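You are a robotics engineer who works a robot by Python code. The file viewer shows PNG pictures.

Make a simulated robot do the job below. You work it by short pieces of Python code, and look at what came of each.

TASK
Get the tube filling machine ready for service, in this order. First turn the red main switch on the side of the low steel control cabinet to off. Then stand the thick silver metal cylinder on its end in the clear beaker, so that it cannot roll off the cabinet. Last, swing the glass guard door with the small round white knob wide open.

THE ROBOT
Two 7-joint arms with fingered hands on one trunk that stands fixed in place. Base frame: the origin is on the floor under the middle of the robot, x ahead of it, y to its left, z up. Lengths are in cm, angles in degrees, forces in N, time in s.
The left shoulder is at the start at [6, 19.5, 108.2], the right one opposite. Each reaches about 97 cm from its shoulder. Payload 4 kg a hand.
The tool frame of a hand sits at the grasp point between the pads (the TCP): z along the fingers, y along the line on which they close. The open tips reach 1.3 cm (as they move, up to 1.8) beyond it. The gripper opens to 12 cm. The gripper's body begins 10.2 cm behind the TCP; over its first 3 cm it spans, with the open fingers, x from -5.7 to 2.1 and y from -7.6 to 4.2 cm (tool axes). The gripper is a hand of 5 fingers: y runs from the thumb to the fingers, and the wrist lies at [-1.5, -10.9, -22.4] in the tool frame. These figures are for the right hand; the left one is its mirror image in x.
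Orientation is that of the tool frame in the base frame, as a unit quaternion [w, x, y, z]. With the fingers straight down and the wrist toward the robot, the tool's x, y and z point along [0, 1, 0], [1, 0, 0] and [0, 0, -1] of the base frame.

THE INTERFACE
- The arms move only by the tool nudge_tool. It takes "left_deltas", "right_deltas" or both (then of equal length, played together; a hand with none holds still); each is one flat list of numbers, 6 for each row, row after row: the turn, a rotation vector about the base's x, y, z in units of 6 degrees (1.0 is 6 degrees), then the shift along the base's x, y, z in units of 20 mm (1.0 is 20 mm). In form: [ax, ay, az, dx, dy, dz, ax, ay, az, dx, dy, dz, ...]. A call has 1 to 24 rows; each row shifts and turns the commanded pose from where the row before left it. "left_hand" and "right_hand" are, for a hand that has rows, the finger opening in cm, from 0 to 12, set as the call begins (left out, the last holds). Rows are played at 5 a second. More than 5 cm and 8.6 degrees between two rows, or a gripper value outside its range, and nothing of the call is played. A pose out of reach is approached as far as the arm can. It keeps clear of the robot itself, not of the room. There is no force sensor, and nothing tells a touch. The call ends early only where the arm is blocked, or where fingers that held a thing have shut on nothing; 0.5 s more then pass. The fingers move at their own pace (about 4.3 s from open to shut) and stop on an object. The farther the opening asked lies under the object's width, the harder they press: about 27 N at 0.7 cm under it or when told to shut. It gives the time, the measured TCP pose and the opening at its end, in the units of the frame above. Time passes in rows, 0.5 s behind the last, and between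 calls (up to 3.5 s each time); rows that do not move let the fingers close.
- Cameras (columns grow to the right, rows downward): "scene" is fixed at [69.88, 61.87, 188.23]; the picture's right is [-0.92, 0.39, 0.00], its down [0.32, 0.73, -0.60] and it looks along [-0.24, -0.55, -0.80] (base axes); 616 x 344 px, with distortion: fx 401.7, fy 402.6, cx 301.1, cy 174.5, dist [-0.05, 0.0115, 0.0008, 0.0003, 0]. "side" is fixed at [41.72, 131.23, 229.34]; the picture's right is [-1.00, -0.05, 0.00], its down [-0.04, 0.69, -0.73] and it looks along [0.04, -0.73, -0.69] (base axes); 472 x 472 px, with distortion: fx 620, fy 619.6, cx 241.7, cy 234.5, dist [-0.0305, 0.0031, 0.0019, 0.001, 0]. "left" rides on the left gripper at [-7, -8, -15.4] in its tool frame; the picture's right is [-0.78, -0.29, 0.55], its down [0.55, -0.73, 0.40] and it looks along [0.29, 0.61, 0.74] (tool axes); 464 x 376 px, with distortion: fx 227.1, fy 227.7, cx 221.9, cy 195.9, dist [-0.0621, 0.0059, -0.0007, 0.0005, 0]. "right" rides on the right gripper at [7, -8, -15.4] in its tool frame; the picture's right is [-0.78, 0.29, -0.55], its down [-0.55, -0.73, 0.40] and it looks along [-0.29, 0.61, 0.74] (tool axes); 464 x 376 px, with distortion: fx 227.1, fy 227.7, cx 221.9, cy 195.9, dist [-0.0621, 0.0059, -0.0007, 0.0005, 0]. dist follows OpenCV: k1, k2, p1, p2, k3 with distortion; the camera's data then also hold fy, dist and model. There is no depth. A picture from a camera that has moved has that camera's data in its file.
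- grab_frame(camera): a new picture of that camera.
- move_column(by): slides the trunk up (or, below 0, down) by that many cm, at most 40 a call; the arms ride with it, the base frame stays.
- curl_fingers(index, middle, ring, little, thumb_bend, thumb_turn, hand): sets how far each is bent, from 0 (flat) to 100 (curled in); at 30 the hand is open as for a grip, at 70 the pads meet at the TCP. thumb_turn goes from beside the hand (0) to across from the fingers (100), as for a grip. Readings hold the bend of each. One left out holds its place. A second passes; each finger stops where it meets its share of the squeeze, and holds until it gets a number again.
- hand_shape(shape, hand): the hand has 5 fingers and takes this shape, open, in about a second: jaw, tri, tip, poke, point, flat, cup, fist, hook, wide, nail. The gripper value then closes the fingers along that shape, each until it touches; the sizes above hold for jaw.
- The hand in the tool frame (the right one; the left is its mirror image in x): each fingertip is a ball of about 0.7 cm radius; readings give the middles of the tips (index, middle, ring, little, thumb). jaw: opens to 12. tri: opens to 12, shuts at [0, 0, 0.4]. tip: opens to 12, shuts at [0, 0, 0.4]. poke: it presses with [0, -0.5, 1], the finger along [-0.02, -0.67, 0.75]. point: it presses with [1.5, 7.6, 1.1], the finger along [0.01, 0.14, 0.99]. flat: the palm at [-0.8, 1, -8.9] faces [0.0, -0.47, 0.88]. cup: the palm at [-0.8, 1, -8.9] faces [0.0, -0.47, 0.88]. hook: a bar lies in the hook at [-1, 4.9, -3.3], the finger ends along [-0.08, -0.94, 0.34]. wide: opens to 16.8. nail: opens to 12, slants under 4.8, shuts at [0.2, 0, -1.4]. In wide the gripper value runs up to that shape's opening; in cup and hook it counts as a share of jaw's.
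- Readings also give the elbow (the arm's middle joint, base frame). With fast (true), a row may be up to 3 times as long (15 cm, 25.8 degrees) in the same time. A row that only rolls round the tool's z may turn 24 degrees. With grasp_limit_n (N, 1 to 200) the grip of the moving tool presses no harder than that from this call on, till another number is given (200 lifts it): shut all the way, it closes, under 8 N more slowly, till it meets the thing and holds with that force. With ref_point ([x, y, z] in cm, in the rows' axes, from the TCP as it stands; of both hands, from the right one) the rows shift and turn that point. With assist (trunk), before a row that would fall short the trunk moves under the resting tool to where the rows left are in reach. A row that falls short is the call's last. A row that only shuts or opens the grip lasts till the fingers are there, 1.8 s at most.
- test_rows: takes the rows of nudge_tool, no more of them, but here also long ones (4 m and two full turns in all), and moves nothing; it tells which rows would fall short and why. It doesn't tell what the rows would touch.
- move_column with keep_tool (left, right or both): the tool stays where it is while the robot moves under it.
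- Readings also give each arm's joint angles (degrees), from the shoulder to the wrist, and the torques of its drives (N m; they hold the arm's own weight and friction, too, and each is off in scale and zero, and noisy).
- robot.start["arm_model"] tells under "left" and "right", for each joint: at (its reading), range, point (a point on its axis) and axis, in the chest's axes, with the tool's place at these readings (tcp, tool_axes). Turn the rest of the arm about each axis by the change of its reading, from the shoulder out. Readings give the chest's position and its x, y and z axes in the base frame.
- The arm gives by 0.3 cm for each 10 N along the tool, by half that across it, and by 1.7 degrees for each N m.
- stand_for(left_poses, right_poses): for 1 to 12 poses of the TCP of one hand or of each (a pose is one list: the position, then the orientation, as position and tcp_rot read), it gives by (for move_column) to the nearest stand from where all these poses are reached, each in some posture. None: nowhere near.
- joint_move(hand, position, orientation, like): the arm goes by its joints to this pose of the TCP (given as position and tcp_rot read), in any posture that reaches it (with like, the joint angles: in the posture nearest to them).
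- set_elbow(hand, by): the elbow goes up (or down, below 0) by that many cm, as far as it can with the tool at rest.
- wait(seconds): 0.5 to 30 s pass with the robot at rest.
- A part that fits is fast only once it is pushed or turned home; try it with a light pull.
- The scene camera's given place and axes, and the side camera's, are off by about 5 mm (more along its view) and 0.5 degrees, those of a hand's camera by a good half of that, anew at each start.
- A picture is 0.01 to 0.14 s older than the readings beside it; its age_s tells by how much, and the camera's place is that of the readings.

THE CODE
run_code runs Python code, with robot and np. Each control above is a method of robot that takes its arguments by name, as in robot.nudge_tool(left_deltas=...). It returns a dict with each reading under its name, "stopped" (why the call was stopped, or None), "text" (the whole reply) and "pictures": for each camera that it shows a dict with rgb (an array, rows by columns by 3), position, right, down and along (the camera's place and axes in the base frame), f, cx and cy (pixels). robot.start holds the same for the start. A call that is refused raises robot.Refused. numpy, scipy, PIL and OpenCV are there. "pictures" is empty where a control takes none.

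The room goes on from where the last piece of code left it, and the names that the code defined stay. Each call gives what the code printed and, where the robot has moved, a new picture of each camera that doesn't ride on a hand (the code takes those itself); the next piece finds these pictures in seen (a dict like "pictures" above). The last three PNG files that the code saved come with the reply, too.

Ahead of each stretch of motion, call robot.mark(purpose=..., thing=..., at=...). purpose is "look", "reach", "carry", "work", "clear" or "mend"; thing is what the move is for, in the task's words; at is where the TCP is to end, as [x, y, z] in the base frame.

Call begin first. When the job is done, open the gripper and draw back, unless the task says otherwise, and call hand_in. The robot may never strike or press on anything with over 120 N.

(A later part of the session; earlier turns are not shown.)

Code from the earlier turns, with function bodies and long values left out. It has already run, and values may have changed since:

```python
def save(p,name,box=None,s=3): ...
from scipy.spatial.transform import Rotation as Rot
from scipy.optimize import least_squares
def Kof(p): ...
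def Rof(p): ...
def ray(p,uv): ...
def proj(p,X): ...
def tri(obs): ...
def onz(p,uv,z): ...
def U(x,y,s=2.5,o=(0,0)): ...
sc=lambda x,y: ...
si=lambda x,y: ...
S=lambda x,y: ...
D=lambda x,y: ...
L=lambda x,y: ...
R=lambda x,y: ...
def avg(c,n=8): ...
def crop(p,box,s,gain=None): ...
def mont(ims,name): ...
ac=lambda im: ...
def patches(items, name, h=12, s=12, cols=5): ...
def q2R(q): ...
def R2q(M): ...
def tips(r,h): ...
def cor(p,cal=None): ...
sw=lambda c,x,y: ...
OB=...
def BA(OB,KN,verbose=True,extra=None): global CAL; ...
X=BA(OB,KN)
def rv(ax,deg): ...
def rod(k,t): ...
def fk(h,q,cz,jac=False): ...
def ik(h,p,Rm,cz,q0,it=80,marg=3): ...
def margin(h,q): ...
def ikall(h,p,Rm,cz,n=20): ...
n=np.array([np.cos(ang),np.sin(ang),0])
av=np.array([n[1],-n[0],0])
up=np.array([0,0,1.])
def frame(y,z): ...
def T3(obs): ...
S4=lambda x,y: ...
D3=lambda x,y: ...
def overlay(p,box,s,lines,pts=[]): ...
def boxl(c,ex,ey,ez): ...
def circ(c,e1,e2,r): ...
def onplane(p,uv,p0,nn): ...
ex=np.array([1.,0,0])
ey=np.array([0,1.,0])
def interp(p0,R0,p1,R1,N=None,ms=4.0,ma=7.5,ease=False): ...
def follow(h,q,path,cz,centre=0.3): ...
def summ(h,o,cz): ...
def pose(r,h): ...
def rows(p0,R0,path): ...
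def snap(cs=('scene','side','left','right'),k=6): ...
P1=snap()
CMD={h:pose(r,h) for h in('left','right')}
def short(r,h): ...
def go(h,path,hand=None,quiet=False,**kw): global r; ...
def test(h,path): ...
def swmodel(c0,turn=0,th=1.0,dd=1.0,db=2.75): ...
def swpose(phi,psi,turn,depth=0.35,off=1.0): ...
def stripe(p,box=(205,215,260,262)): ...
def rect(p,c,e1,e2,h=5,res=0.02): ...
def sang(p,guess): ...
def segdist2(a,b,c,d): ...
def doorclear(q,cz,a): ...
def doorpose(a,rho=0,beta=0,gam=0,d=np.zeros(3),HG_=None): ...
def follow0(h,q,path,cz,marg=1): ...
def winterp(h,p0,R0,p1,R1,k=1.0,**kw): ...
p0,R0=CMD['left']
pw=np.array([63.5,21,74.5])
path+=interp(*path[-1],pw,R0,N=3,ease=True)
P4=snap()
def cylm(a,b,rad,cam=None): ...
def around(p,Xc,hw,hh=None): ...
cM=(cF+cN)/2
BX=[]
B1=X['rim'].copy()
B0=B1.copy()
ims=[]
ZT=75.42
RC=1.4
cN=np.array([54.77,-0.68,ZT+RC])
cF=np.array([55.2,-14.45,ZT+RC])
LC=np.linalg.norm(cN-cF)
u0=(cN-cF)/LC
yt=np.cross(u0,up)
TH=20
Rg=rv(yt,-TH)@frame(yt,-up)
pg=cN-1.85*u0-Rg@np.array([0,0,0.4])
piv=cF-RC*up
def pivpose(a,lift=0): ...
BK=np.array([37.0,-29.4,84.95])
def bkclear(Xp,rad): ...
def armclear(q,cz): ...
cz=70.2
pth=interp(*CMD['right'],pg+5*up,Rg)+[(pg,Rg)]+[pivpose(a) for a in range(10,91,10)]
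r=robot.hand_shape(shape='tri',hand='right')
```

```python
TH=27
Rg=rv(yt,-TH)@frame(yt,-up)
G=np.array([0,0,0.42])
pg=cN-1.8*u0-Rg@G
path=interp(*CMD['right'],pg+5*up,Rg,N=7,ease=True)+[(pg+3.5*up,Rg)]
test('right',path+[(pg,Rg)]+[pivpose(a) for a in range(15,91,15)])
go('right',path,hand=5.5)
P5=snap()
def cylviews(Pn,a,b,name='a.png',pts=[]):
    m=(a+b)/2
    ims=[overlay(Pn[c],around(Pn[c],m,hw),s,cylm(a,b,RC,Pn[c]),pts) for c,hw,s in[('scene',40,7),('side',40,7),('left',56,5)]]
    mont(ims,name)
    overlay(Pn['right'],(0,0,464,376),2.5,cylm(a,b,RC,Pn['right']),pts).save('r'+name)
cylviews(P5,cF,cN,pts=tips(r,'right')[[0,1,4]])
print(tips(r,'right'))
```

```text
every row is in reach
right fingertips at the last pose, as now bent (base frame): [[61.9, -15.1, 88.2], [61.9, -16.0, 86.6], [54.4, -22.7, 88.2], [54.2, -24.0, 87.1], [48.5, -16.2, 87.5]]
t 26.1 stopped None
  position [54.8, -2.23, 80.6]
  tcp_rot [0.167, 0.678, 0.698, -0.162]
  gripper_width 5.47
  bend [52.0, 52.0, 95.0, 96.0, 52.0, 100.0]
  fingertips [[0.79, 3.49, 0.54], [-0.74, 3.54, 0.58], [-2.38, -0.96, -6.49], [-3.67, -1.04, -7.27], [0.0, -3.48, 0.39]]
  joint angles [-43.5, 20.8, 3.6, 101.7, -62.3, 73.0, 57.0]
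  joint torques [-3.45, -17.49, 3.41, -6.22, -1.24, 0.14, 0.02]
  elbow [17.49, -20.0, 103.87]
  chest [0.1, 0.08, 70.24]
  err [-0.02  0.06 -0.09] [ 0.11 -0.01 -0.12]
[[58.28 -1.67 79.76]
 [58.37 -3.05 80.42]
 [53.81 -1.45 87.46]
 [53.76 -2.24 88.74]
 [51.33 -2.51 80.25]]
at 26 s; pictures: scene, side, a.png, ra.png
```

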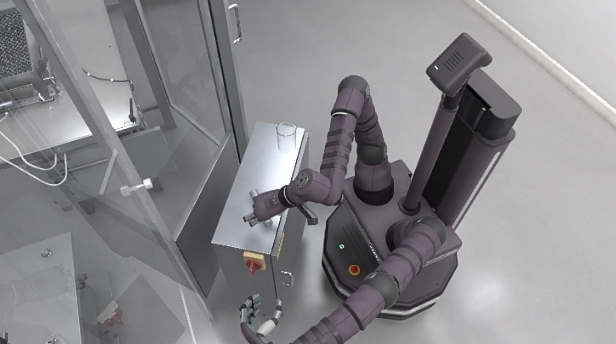

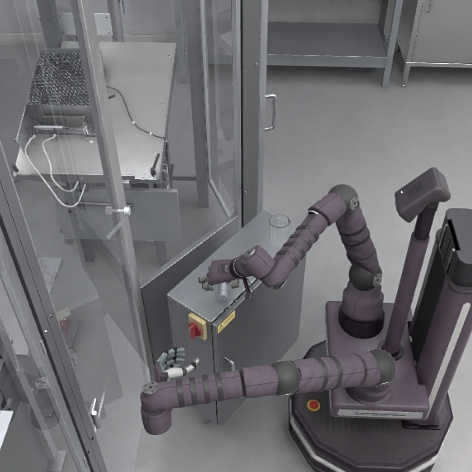

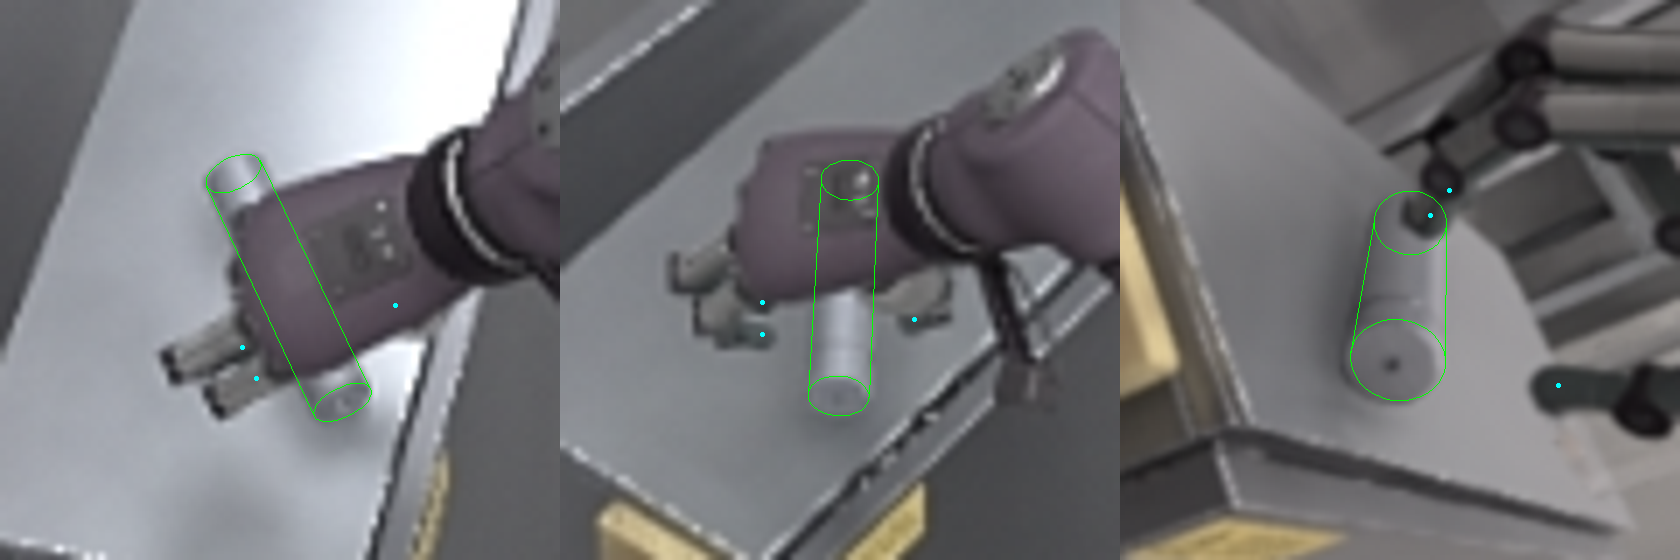

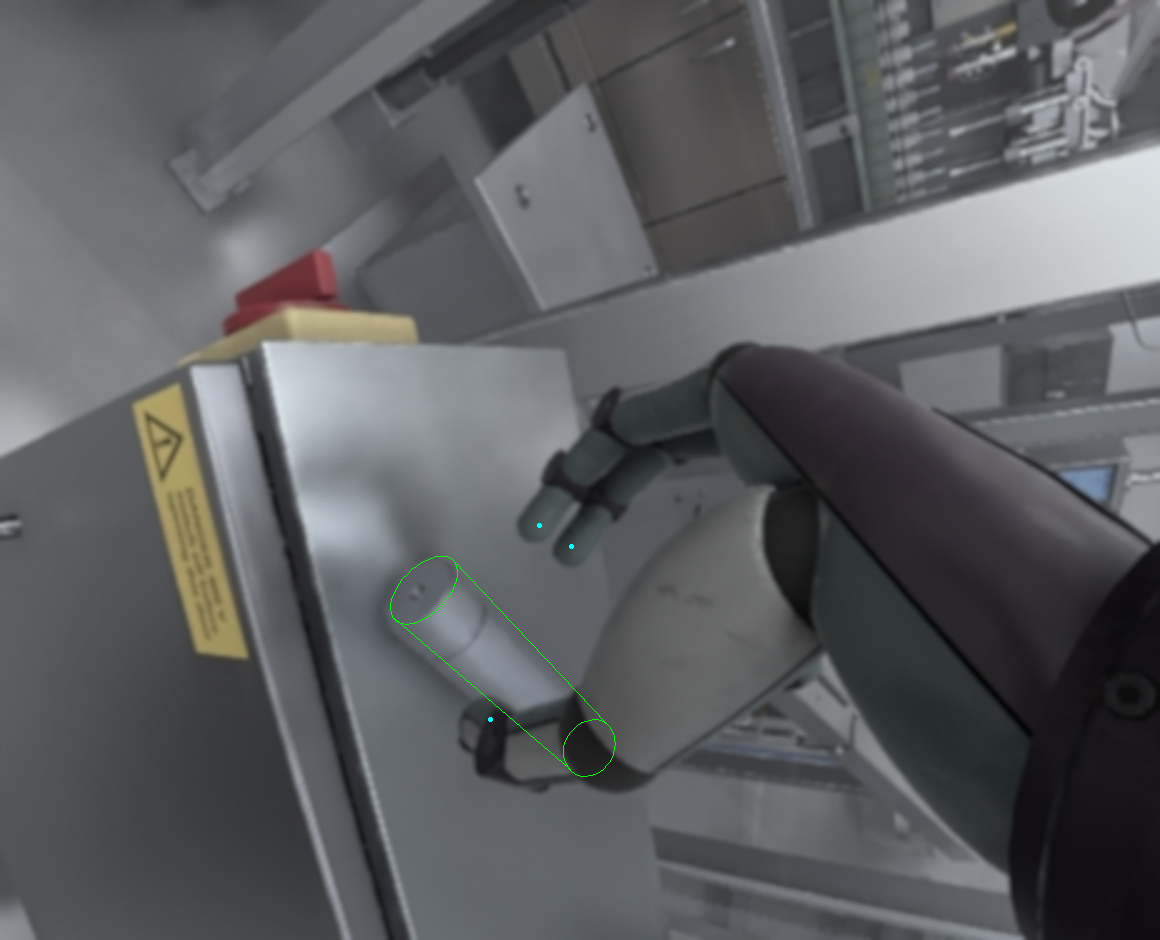

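```python
go('right',[(pg+z*up,Rg) for z in(2.5,1.2,.4,0.05)],hand=4.2,quiet=True)
print(tips(r,'right')[[0,1,4]]);tq0=np.array(r['right_joint torques'])
go('right',[CMD['right']]*5,hand=0)
print(tips(r,'right')[[0,1,4]])
P6=snap();r6=r;cylviews(P6,cF,cN,pts=tips(r,'right')[[0,1,4]])
```

```text
[[57.53 -1.56 76.47]
 [57.61 -3.21 77.31]
 [52.02 -2.52 76.9 ]]
t 29.6 stopped None
  position [54.8, -2.31, 77.28]
  tcp_rot [0.167, 0.677, 0.699, -0.162]
  gripper_width 2.29
  bend [62.0, 63.0, 100.0, 100.0, 62.0, 100.0]
  fingertips [[0.82, 1.86, 0.38], [-0.91, 1.82, 0.36], [-2.45, -0.68, -7.71], [-3.68, -0.7, -8.29], [0.05, -1.96, 0.26]]
  joint angles [-42.9, 21.4, 2.7, 106.4, -64.3, 69.5, 61.3]
  joint torques [-3.04, -16.81, 3.1, -6.18, -1.29, 0.11, 0.1]
  elbow [17.75, -19.73, 103.59]
  chest [0.1, 0.08, 70.24]
  err [-0.02 -0.02  0.04] [0.11 0.02 0.04]
[[56.64 -1.69 76.57]
 [56.65 -3.23 77.37]
 [52.84 -2.45 77.03]]
at 30 s; pictures: scene, side, a.png, ra.png
```

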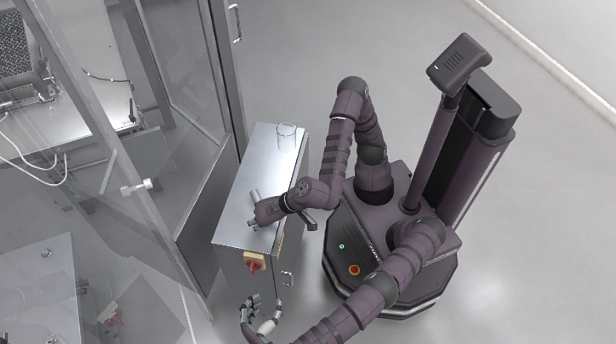

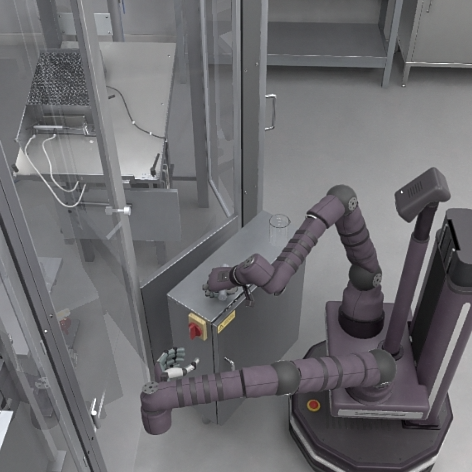

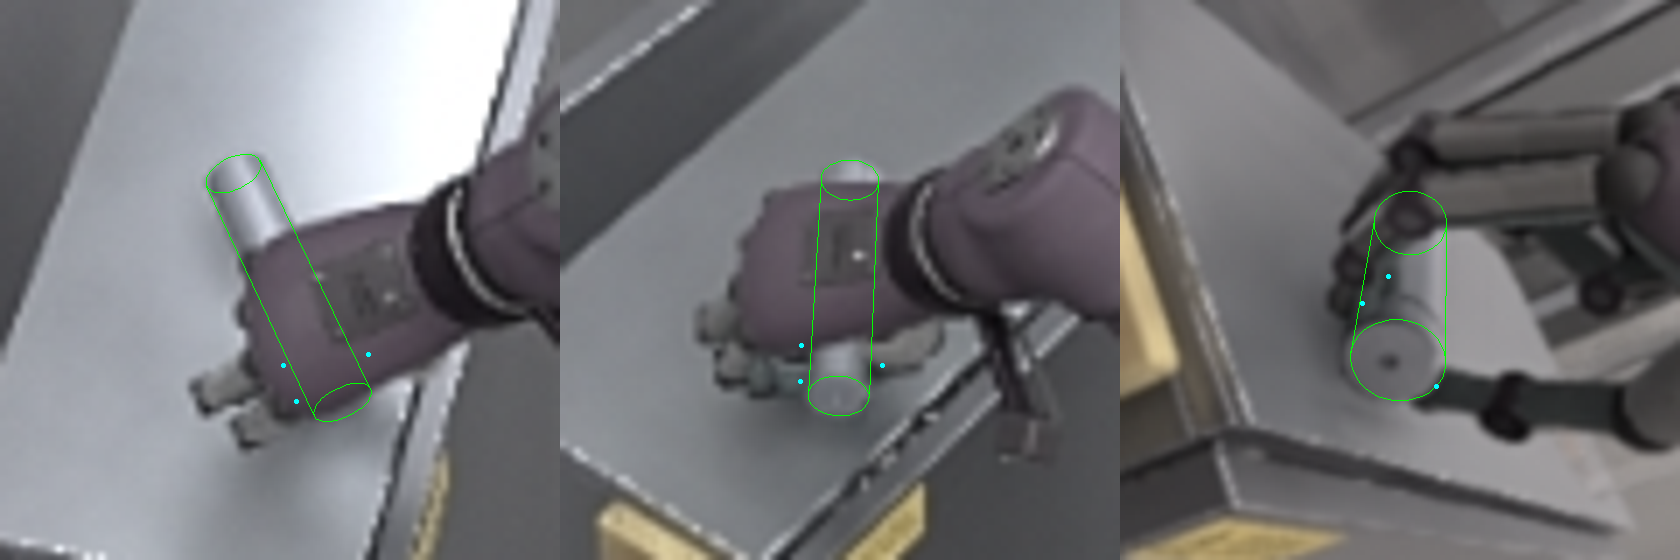

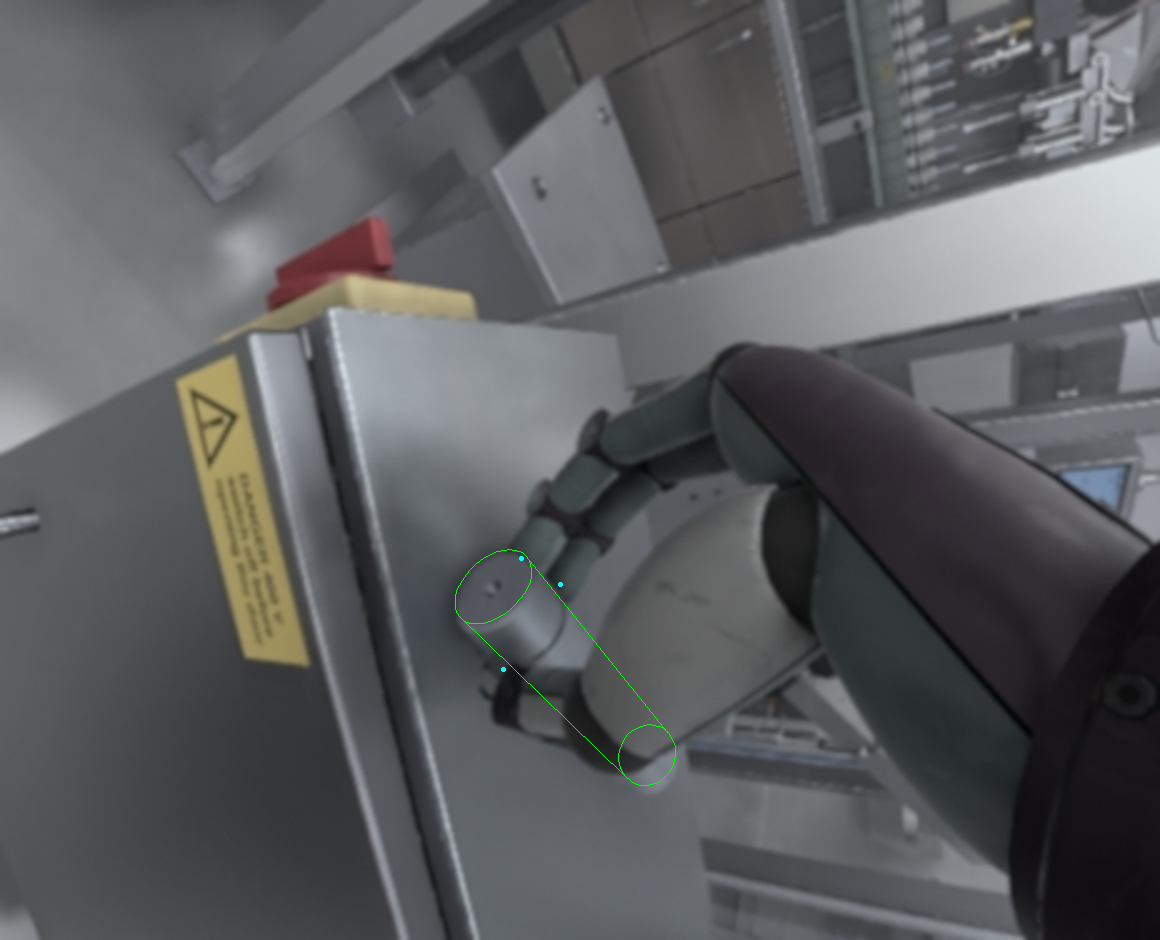

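```python
robot.mark(purpose='carry',thing='thick silver metal cylinder',at=[37.0,-29.8,87.9])
pm,Rm_=pose(r6,'right');tN=Rm_.T@(cN-pm);tF=Rm_.T@(cF-pm)
def held(r):
    p,Rm=pose(r,'right');return p+Rm@tF,p+Rm@tN
go('right',[pivpose(a,0.05) for a in(2,6,12,18,24,28)])
P7=snap();cylviews(P7,*held(r),pts=tips(r,'right')[[0,1,4]]);print(held(r))
```

```text
t 31.3 stopped None
  position [54.81, -4.47, 82.71]
  tcp_rot [-0.004, 0.694, 0.72, 0.005]
  gripper_width 2.28
  bend [62.0, 63.0, 100.0, 100.0, 62.0, 100.0]
  fingertips [[0.82, 1.86, 0.38], [-0.91, 1.82, 0.36], [-2.42, -0.66, -7.72], [-3.74, -0.74, -8.37], [0.05, -1.96, 0.26]]
  joint angles [-34.8, 7.9, 3.9, 104.7, -45.1, 54.2, 53.0]
  joint torques [-3.01, -13.87, 3.69, -7.12, -1.11, -0.65, 0.14]
  elbow [12.6, -26.51, 104.15]
  chest [0.1, 0.05, 70.24]
  err [-0.08  0.07 -0.04] [-0.27 -0.1   0.32]
(array([ 55.22, -15.01,  76.67]), array([54.77, -2.81, 83.06]))
at 31 s; pictures: scene, side, a.png, ra.png
```

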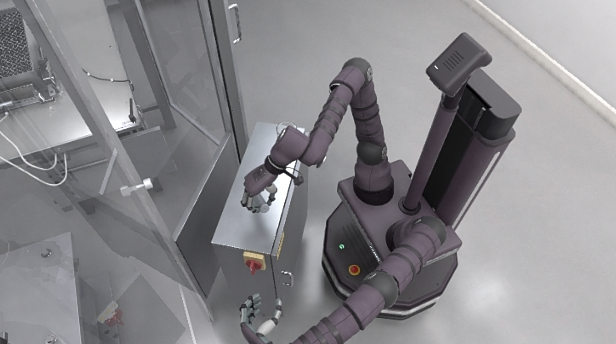

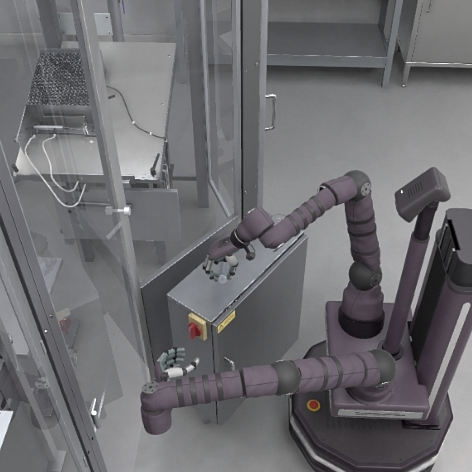

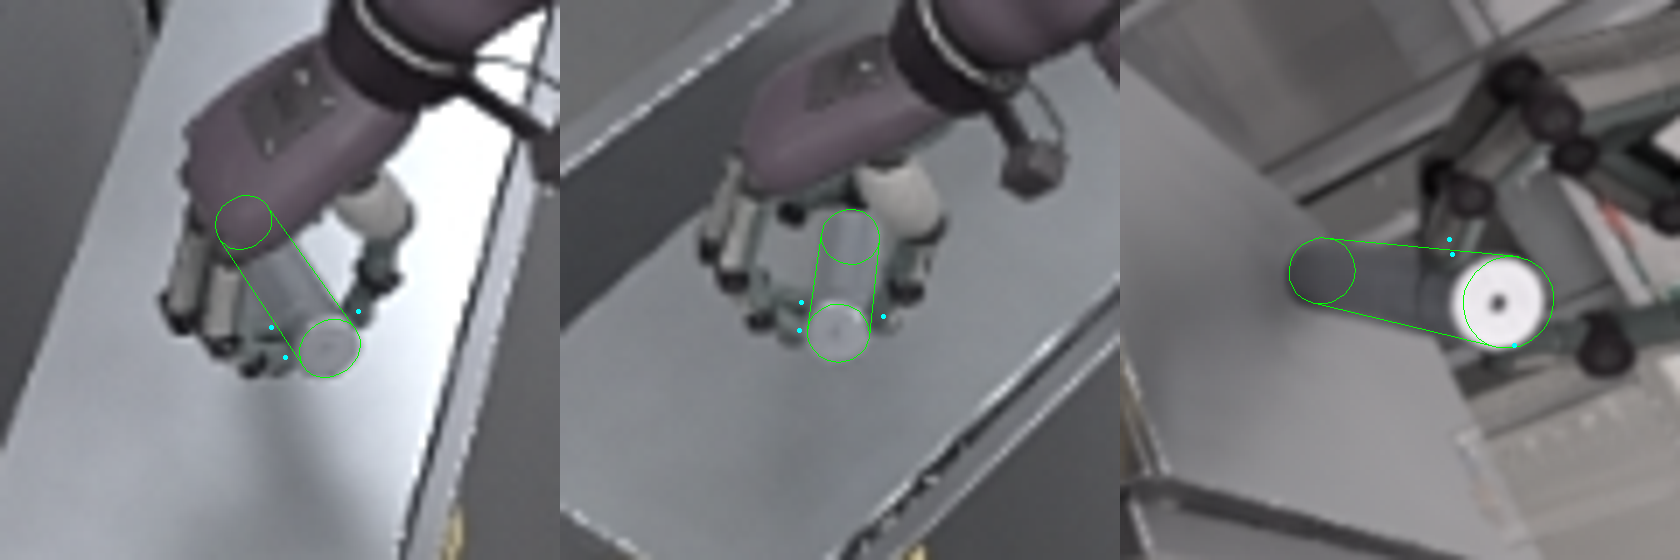

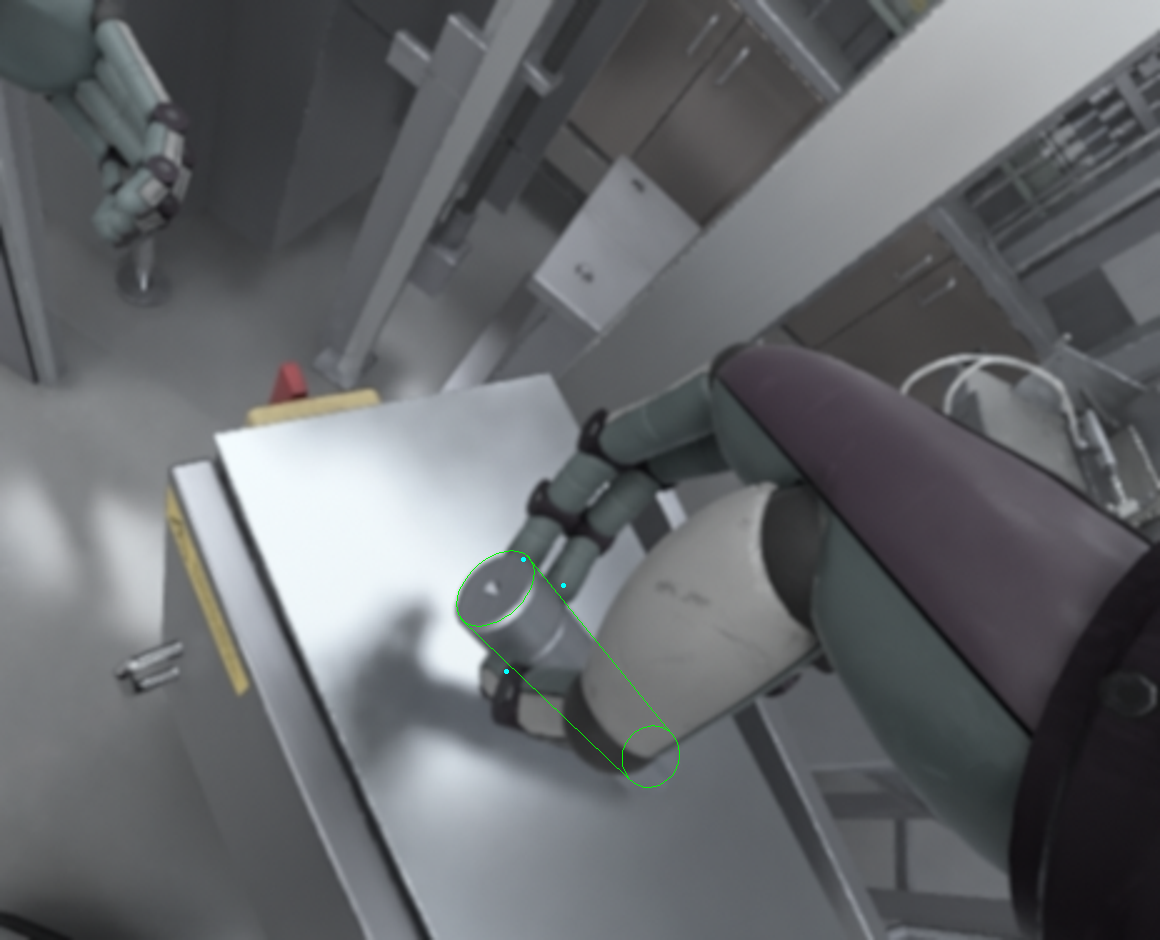

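```python
path=[pivpose(a,0.05) for a in(32,39,46,53,60,67,74)]+[pivpose(80,.15),pivpose(85,.5),pivpose(88.5,1.3),pivpose(90,2.4),pivpose(90,3.2)]
go('right',path)
P8=snap();r8=r;cylviews(P8,*held(r),pts=tips(r,'right')[[0,1,4]]);print(held(r))
```

```text
t 34.8 stopped None
  position [55.13, -16.28, 90.77]
  tcp_rot [-0.374, 0.593, 0.612, 0.365]
  gripper_width 2.23
  bend [62.0, 63.0, 100.0, 100.0, 62.0, 100.0]
  fingertips [[0.82, 1.86, 0.38], [-0.85, 1.83, 0.49], [-2.42, -0.66, -7.72], [-3.74, -0.74, -8.37], [0.05, -1.96, 0.26]]
  joint angles [-12.4, -0.2, -15.4, 91.1, 45.6, 55.8, -4.5]
  joint torques [-3.58, -13.06, 4.73, -6.81, 1.01, -0.32, 0.13]
  elbow [9.81, -31.69, 103.15]
  chest [0.15, 0.02, 70.2]
  err [-0.13 -0.06 -0.02] [ 0.04 -0.18 -0.09]
(array([ 55.17, -15.83,  78.62]), array([ 55.13, -15.82,  92.4 ]))
at 35 s; pictures: scene, side, a.png, ra.png
```

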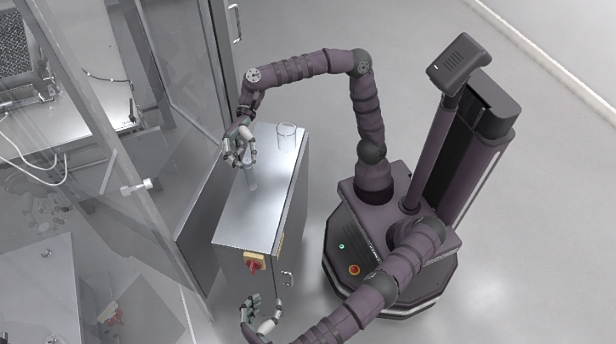

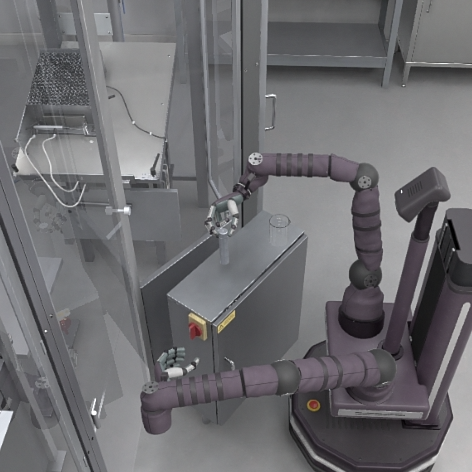

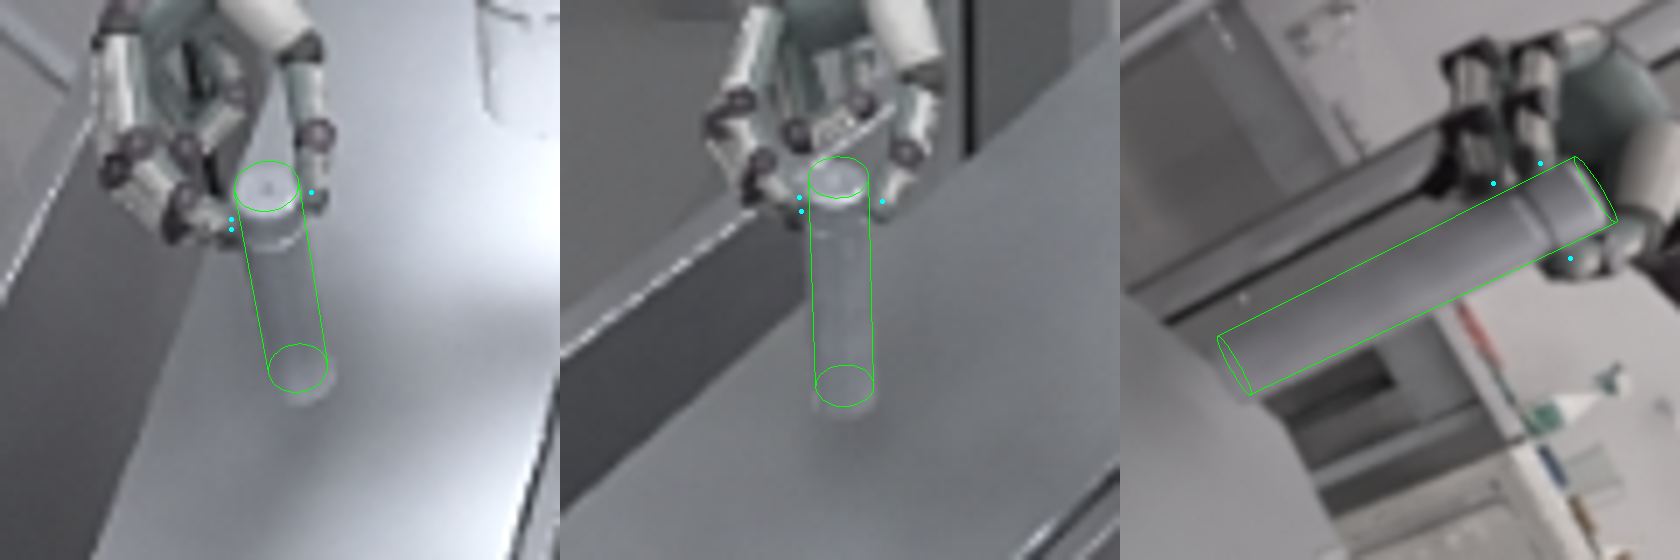

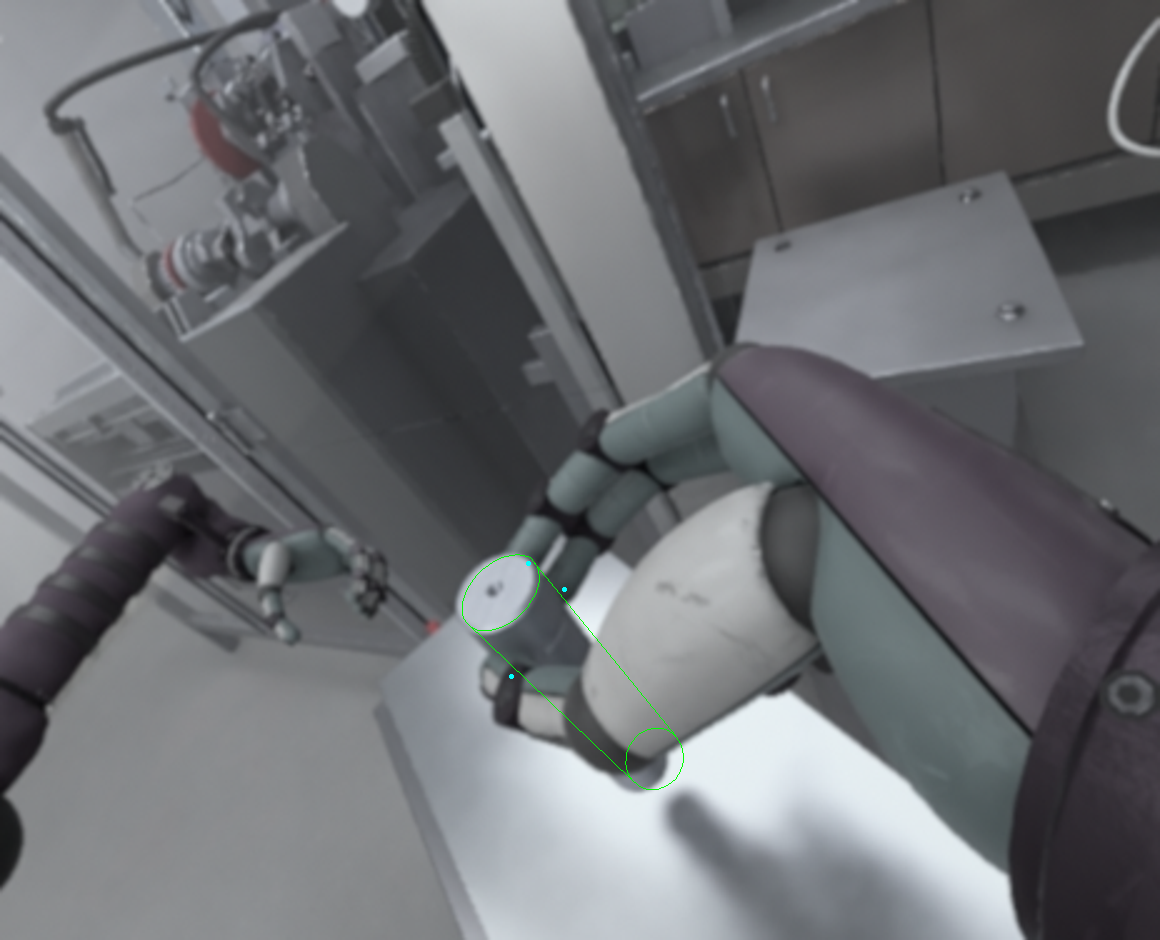

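```python
a_,b_=held(r8);a_=a_+np.array([-.05,.4,-.08]);b_=b_+np.array([0,.1,-.08])
pm,Rm_=pose(r8,'right');tN=Rm_.T@(b_-pm);tF=Rm_.T@(a_-pm)
p0,R0=CMD['right']
uu=R0@(tN-tF);uu/=np.linalg.norm(uu);Rv=Rot.from_rotvec(np.cross(uu,up)).as_matrix()@R0
def atbottom(xyz): return np.array(xyz)-Rv@tF,Rv
def bez(Cs,N):
    from math import comb
    k=len(Cs)-1;ts=np.linspace(0,1,400);B=sum(comb(k,i)*((1-ts)**(k-i)*ts**i)[:,None]*Cs[i] for i in range(k+1))
    s=np.r_[0,np.cumsum(np.linalg.norm(np.diff(B,axis=0),axis=1))];s/=s[-1]
    w=np.minimum(np.minimum(np.arange(1,N+1),np.arange(N,0,-1)),3);f=np.cumsum(w)/w.sum()
    return [np.array([np.interp(x,s,B[:,j]) for j in range(3)]) for x in f],f
p1,_=atbottom([BK[0],BK[1],87.0])
ps,f=bez([p0,p0+up*13,p1+up*6,p1],16)
w=Rot.from_matrix(Rv@R0.T).as_rotvec()
path=[(p,Rot.from_rotvec(w*t).as_matrix()@R0) for p,t in zip(ps,f)]
print([round(bkclear(p+Rm@tF,0),1) for p,Rm in path])
test('right',path+[atbottom([BK[0],BK[1],75.6])])
go('right',path)
P9=snap();r9=r
def bkviews(Pn,r,name='a.png'):
    a,b=held(r);m=(a+b)/4+np.array([BK[0],BK[1],80])/2
    B0=np.array([BK[0],BK[1],ZT])
    ims=[overlay(Pn[c],around(Pn[c],m,hw),s,cylm(a,b,RC,Pn[c])+[circ(BK,ex,ey,3.4)]) for c,hw,s in[('scene',35,8),('side',35,8),('left',56,5)]]
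    mont(ims,name)
    mont([crop(Pn[c],around(Pn[c],m,hw),s) for c,hw,s in[('scene',35,8),('side',35,8),('left',56,5)]],'p'+name)
    overlay(Pn['right'],(130,180,380,376),4,cylm(a,b,RC,Pn['right'])+[circ(BK,ex,ey,3.4)]).save('r'+name)
bkviews(P9,r);print(held(r))
```

```text
[np.float64(19.2), np.float64(19.0), np.float64(18.3), np.float64(17.2), np.float64(15.7), np.float64(14.2), np.float64(12.5), np.float64(10.9), np.float64(9.3), np.float64(7.8), np.float64(6.5), np.float64(5.5), np.float64(4.9), np.float64(3.9), np.float64(2.8), np.float64(2.0)]
every row is in reach
right fingertips at the last pose, as now bent (base frame): [[38.8, -29.2, 88.4], [38.7, -29.9, 86.8], [36.5, -38.0, 89.4], [36.5, -39.1, 88.5], [35.0, -29.7, 87.7]]
t 38.5 stopped None
  position [36.99, -29.84, 99.25]
  tcp_rot [-0.369, 0.597, 0.615, 0.36]
  gripper_width 2.23
  bend [62.0, 63.0, 100.0, 100.0, 62.0, 100.0]
  fingertips [[0.82, 1.86, 0.38], [-0.85, 1.83, 0.49], [-2.42, -0.66, -7.72], [-3.74, -0.74, -8.37], [0.05, -1.96, 0.26]]
  joint angles [-10.8, -23.5, -22.1, 89.3, 33.5, 79.6, 4.9]
  joint torques [-0.65, -2.15, 5.61, -5.36, 1.08, -0.54, 0.15]
  elbow [-4.22, -34.4, 100.81]
  chest [0.0, 0.03, 70.3]
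  err [-0.01  0.15  0.01] [ 0.19  0.09 -0.16]
(array([ 36.97, -29.2 ,  87.01]), array([ 36.99, -29.25, 100.79]))
at 38 s; pictures: scene, side, a.png, pa.png, ra.png
```

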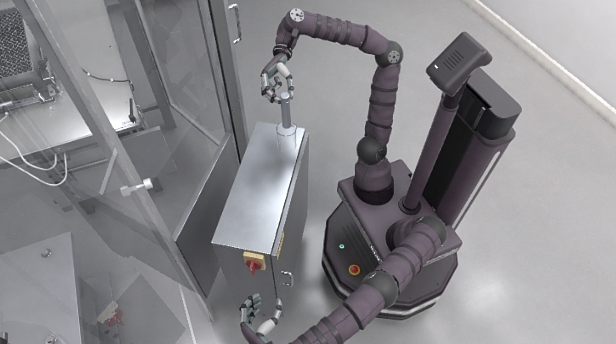

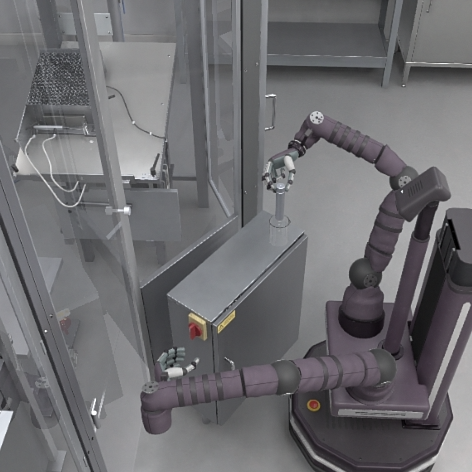

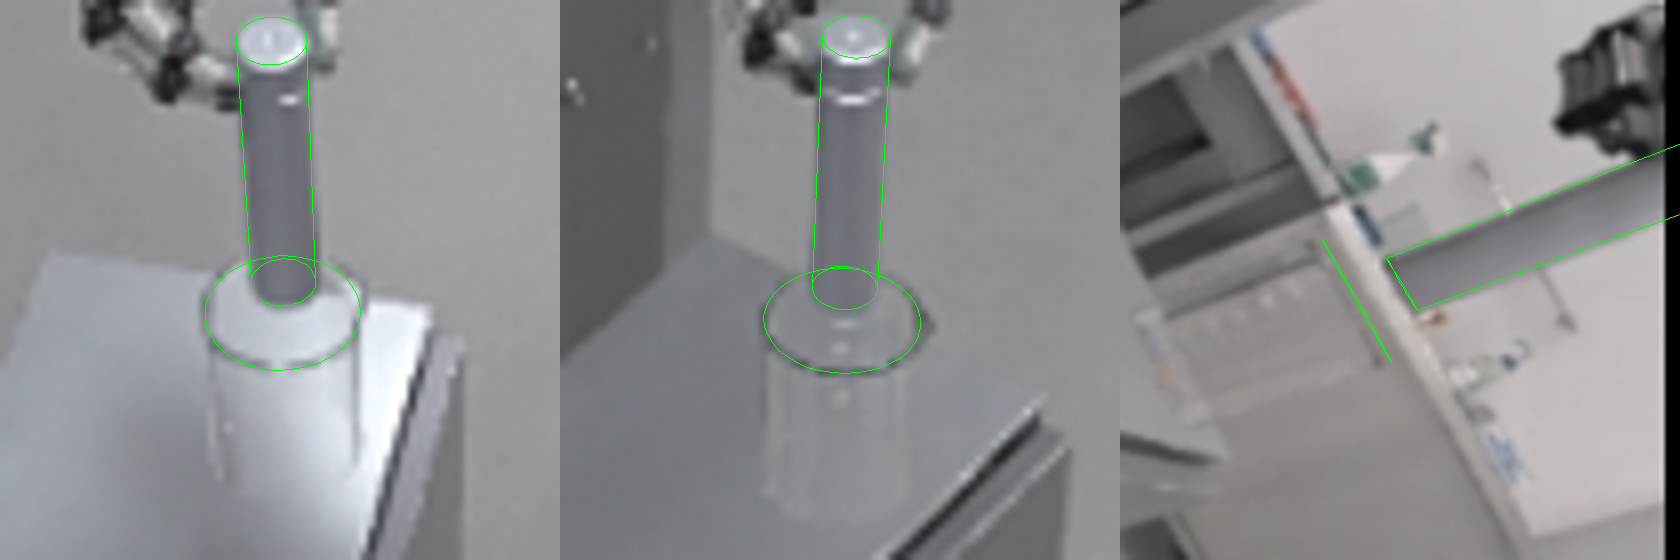

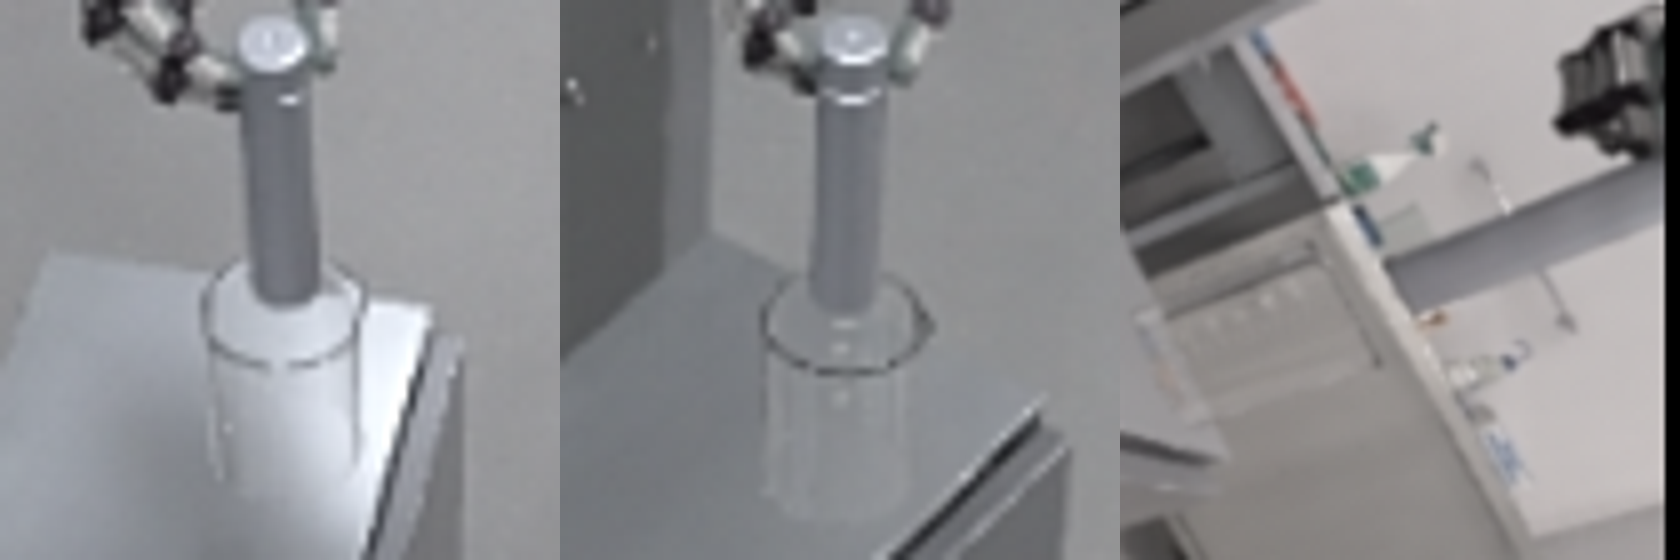

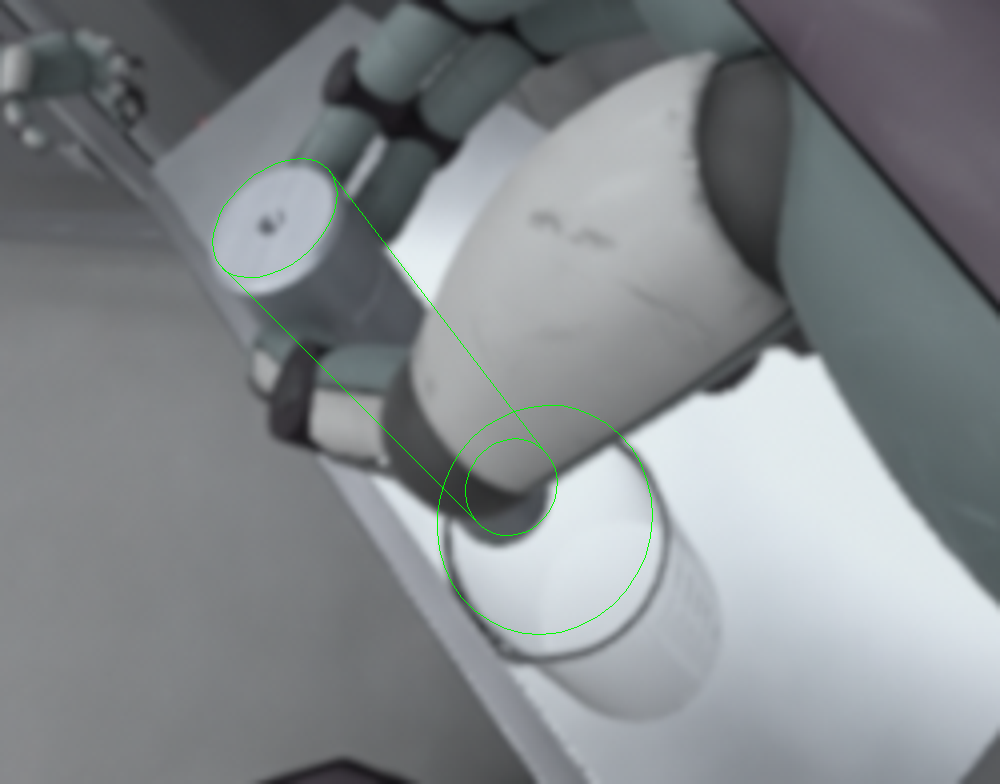

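```python
pr=cor(P9['right'])
rp=[U(x,y,4,(130,180)) for x,y in[(447,535),(455,585),(480,628),(550,659),(600,645),(645,603),(667,535),(655,480),(625,447)]]
def f(x):
    c=x[:3];o=[]
    for uv in rp:o.append((np.linalg.norm(onz(pr,uv,c[2])[:2]-c[:2])-x[3])/.1)
    for p,uv in OB['rim']:o+=list((proj(cor(p),c)[0]-uv)/.5)
    return o
s=least_squares(f,[*BK,3.4]);print(s.x,s.fun.round(1))
print(T3([(P9['right'],U(502,496,4,(130,180))),(P9['scene'],proj(cor(P9['scene']),held(r)[0])[0]+[.3,0]),(P9['side'],proj(cor(P9['side']),held(r)[0])[0]+[-.4,.5])]))
print(T3([(P9['right'],U(272,222,4,(130,180))),(P9['scene'],proj(cor(P9['scene']),held(r)[1])[0]+[0,.2]),(P9['side'],proj(cor(P9['side']),held(r)[1])[0]+[-.3,.3])]))
```

```text
[ 36.66 -29.74  84.58   3.45] [-0.1 -0.2  0.6  0.8  0.  -0.4  0.   0.2 -1.   1.2 -0.   1.9  0.7]
(array([ 36.89, -29.04,  86.98]), [array([ 0.8, -2. ]), array([0.1, 0.3]), array([ 0.6, -0.1])])
(array([ 37.01, -29.2 , 100.7 ]), [array([ 0.5, -1.1]), array([0. , 0.1]), array([0.3, 0. ])])
at 38 s; pictures: none, as the robot has not moved
```

```python
BK=np.array([36.85,-29.7,84.6]);Rv=rv(ex,-.5)@Rv
bx,by=36.9,-29.95
go('right',[atbottom([bx,by,z]) for z in(86.3,85,83.3,81.6,80,78.6,77.6,76.9,76.4,76.1)])
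P10=snap();r10=r;print(held(r))
bkviews(P10,r)
```

```text
t 41.0 stopped None
  position [36.9, -30.49, 88.45]
  tcp_rot [-0.365, 0.599, 0.617, 0.358]
  gripper_width 2.23
  bend [62.0, 63.0, 100.0, 100.0, 62.0, 100.0]
  fingertips [[0.82, 1.86, 0.38], [-0.85, 1.83, 0.49], [-2.42, -0.66, -7.72], [-3.74, -0.74, -8.37], [0.05, -1.96, 0.26]]
  joint angles [-10.5, -24.9, -30.0, 104.6, 35.2, 72.4, -10.5]
  joint torques [-0.88, -1.39, 6.3, -5.69, 1.08, -0.17, 0.15]
  elbow [-5.43, -34.77, 100.28]
  chest [0.0, 0.03, 70.3]
  err [ 0.   -0.05  0.1 ] [ 0.11 -0.06 -0.25]
(array([ 36.92, -29.98,  76.2 ]), array([ 36.9 , -29.89,  89.98]))
at 41 s; pictures: scene, side, a.png, pa.png, ra.png
```

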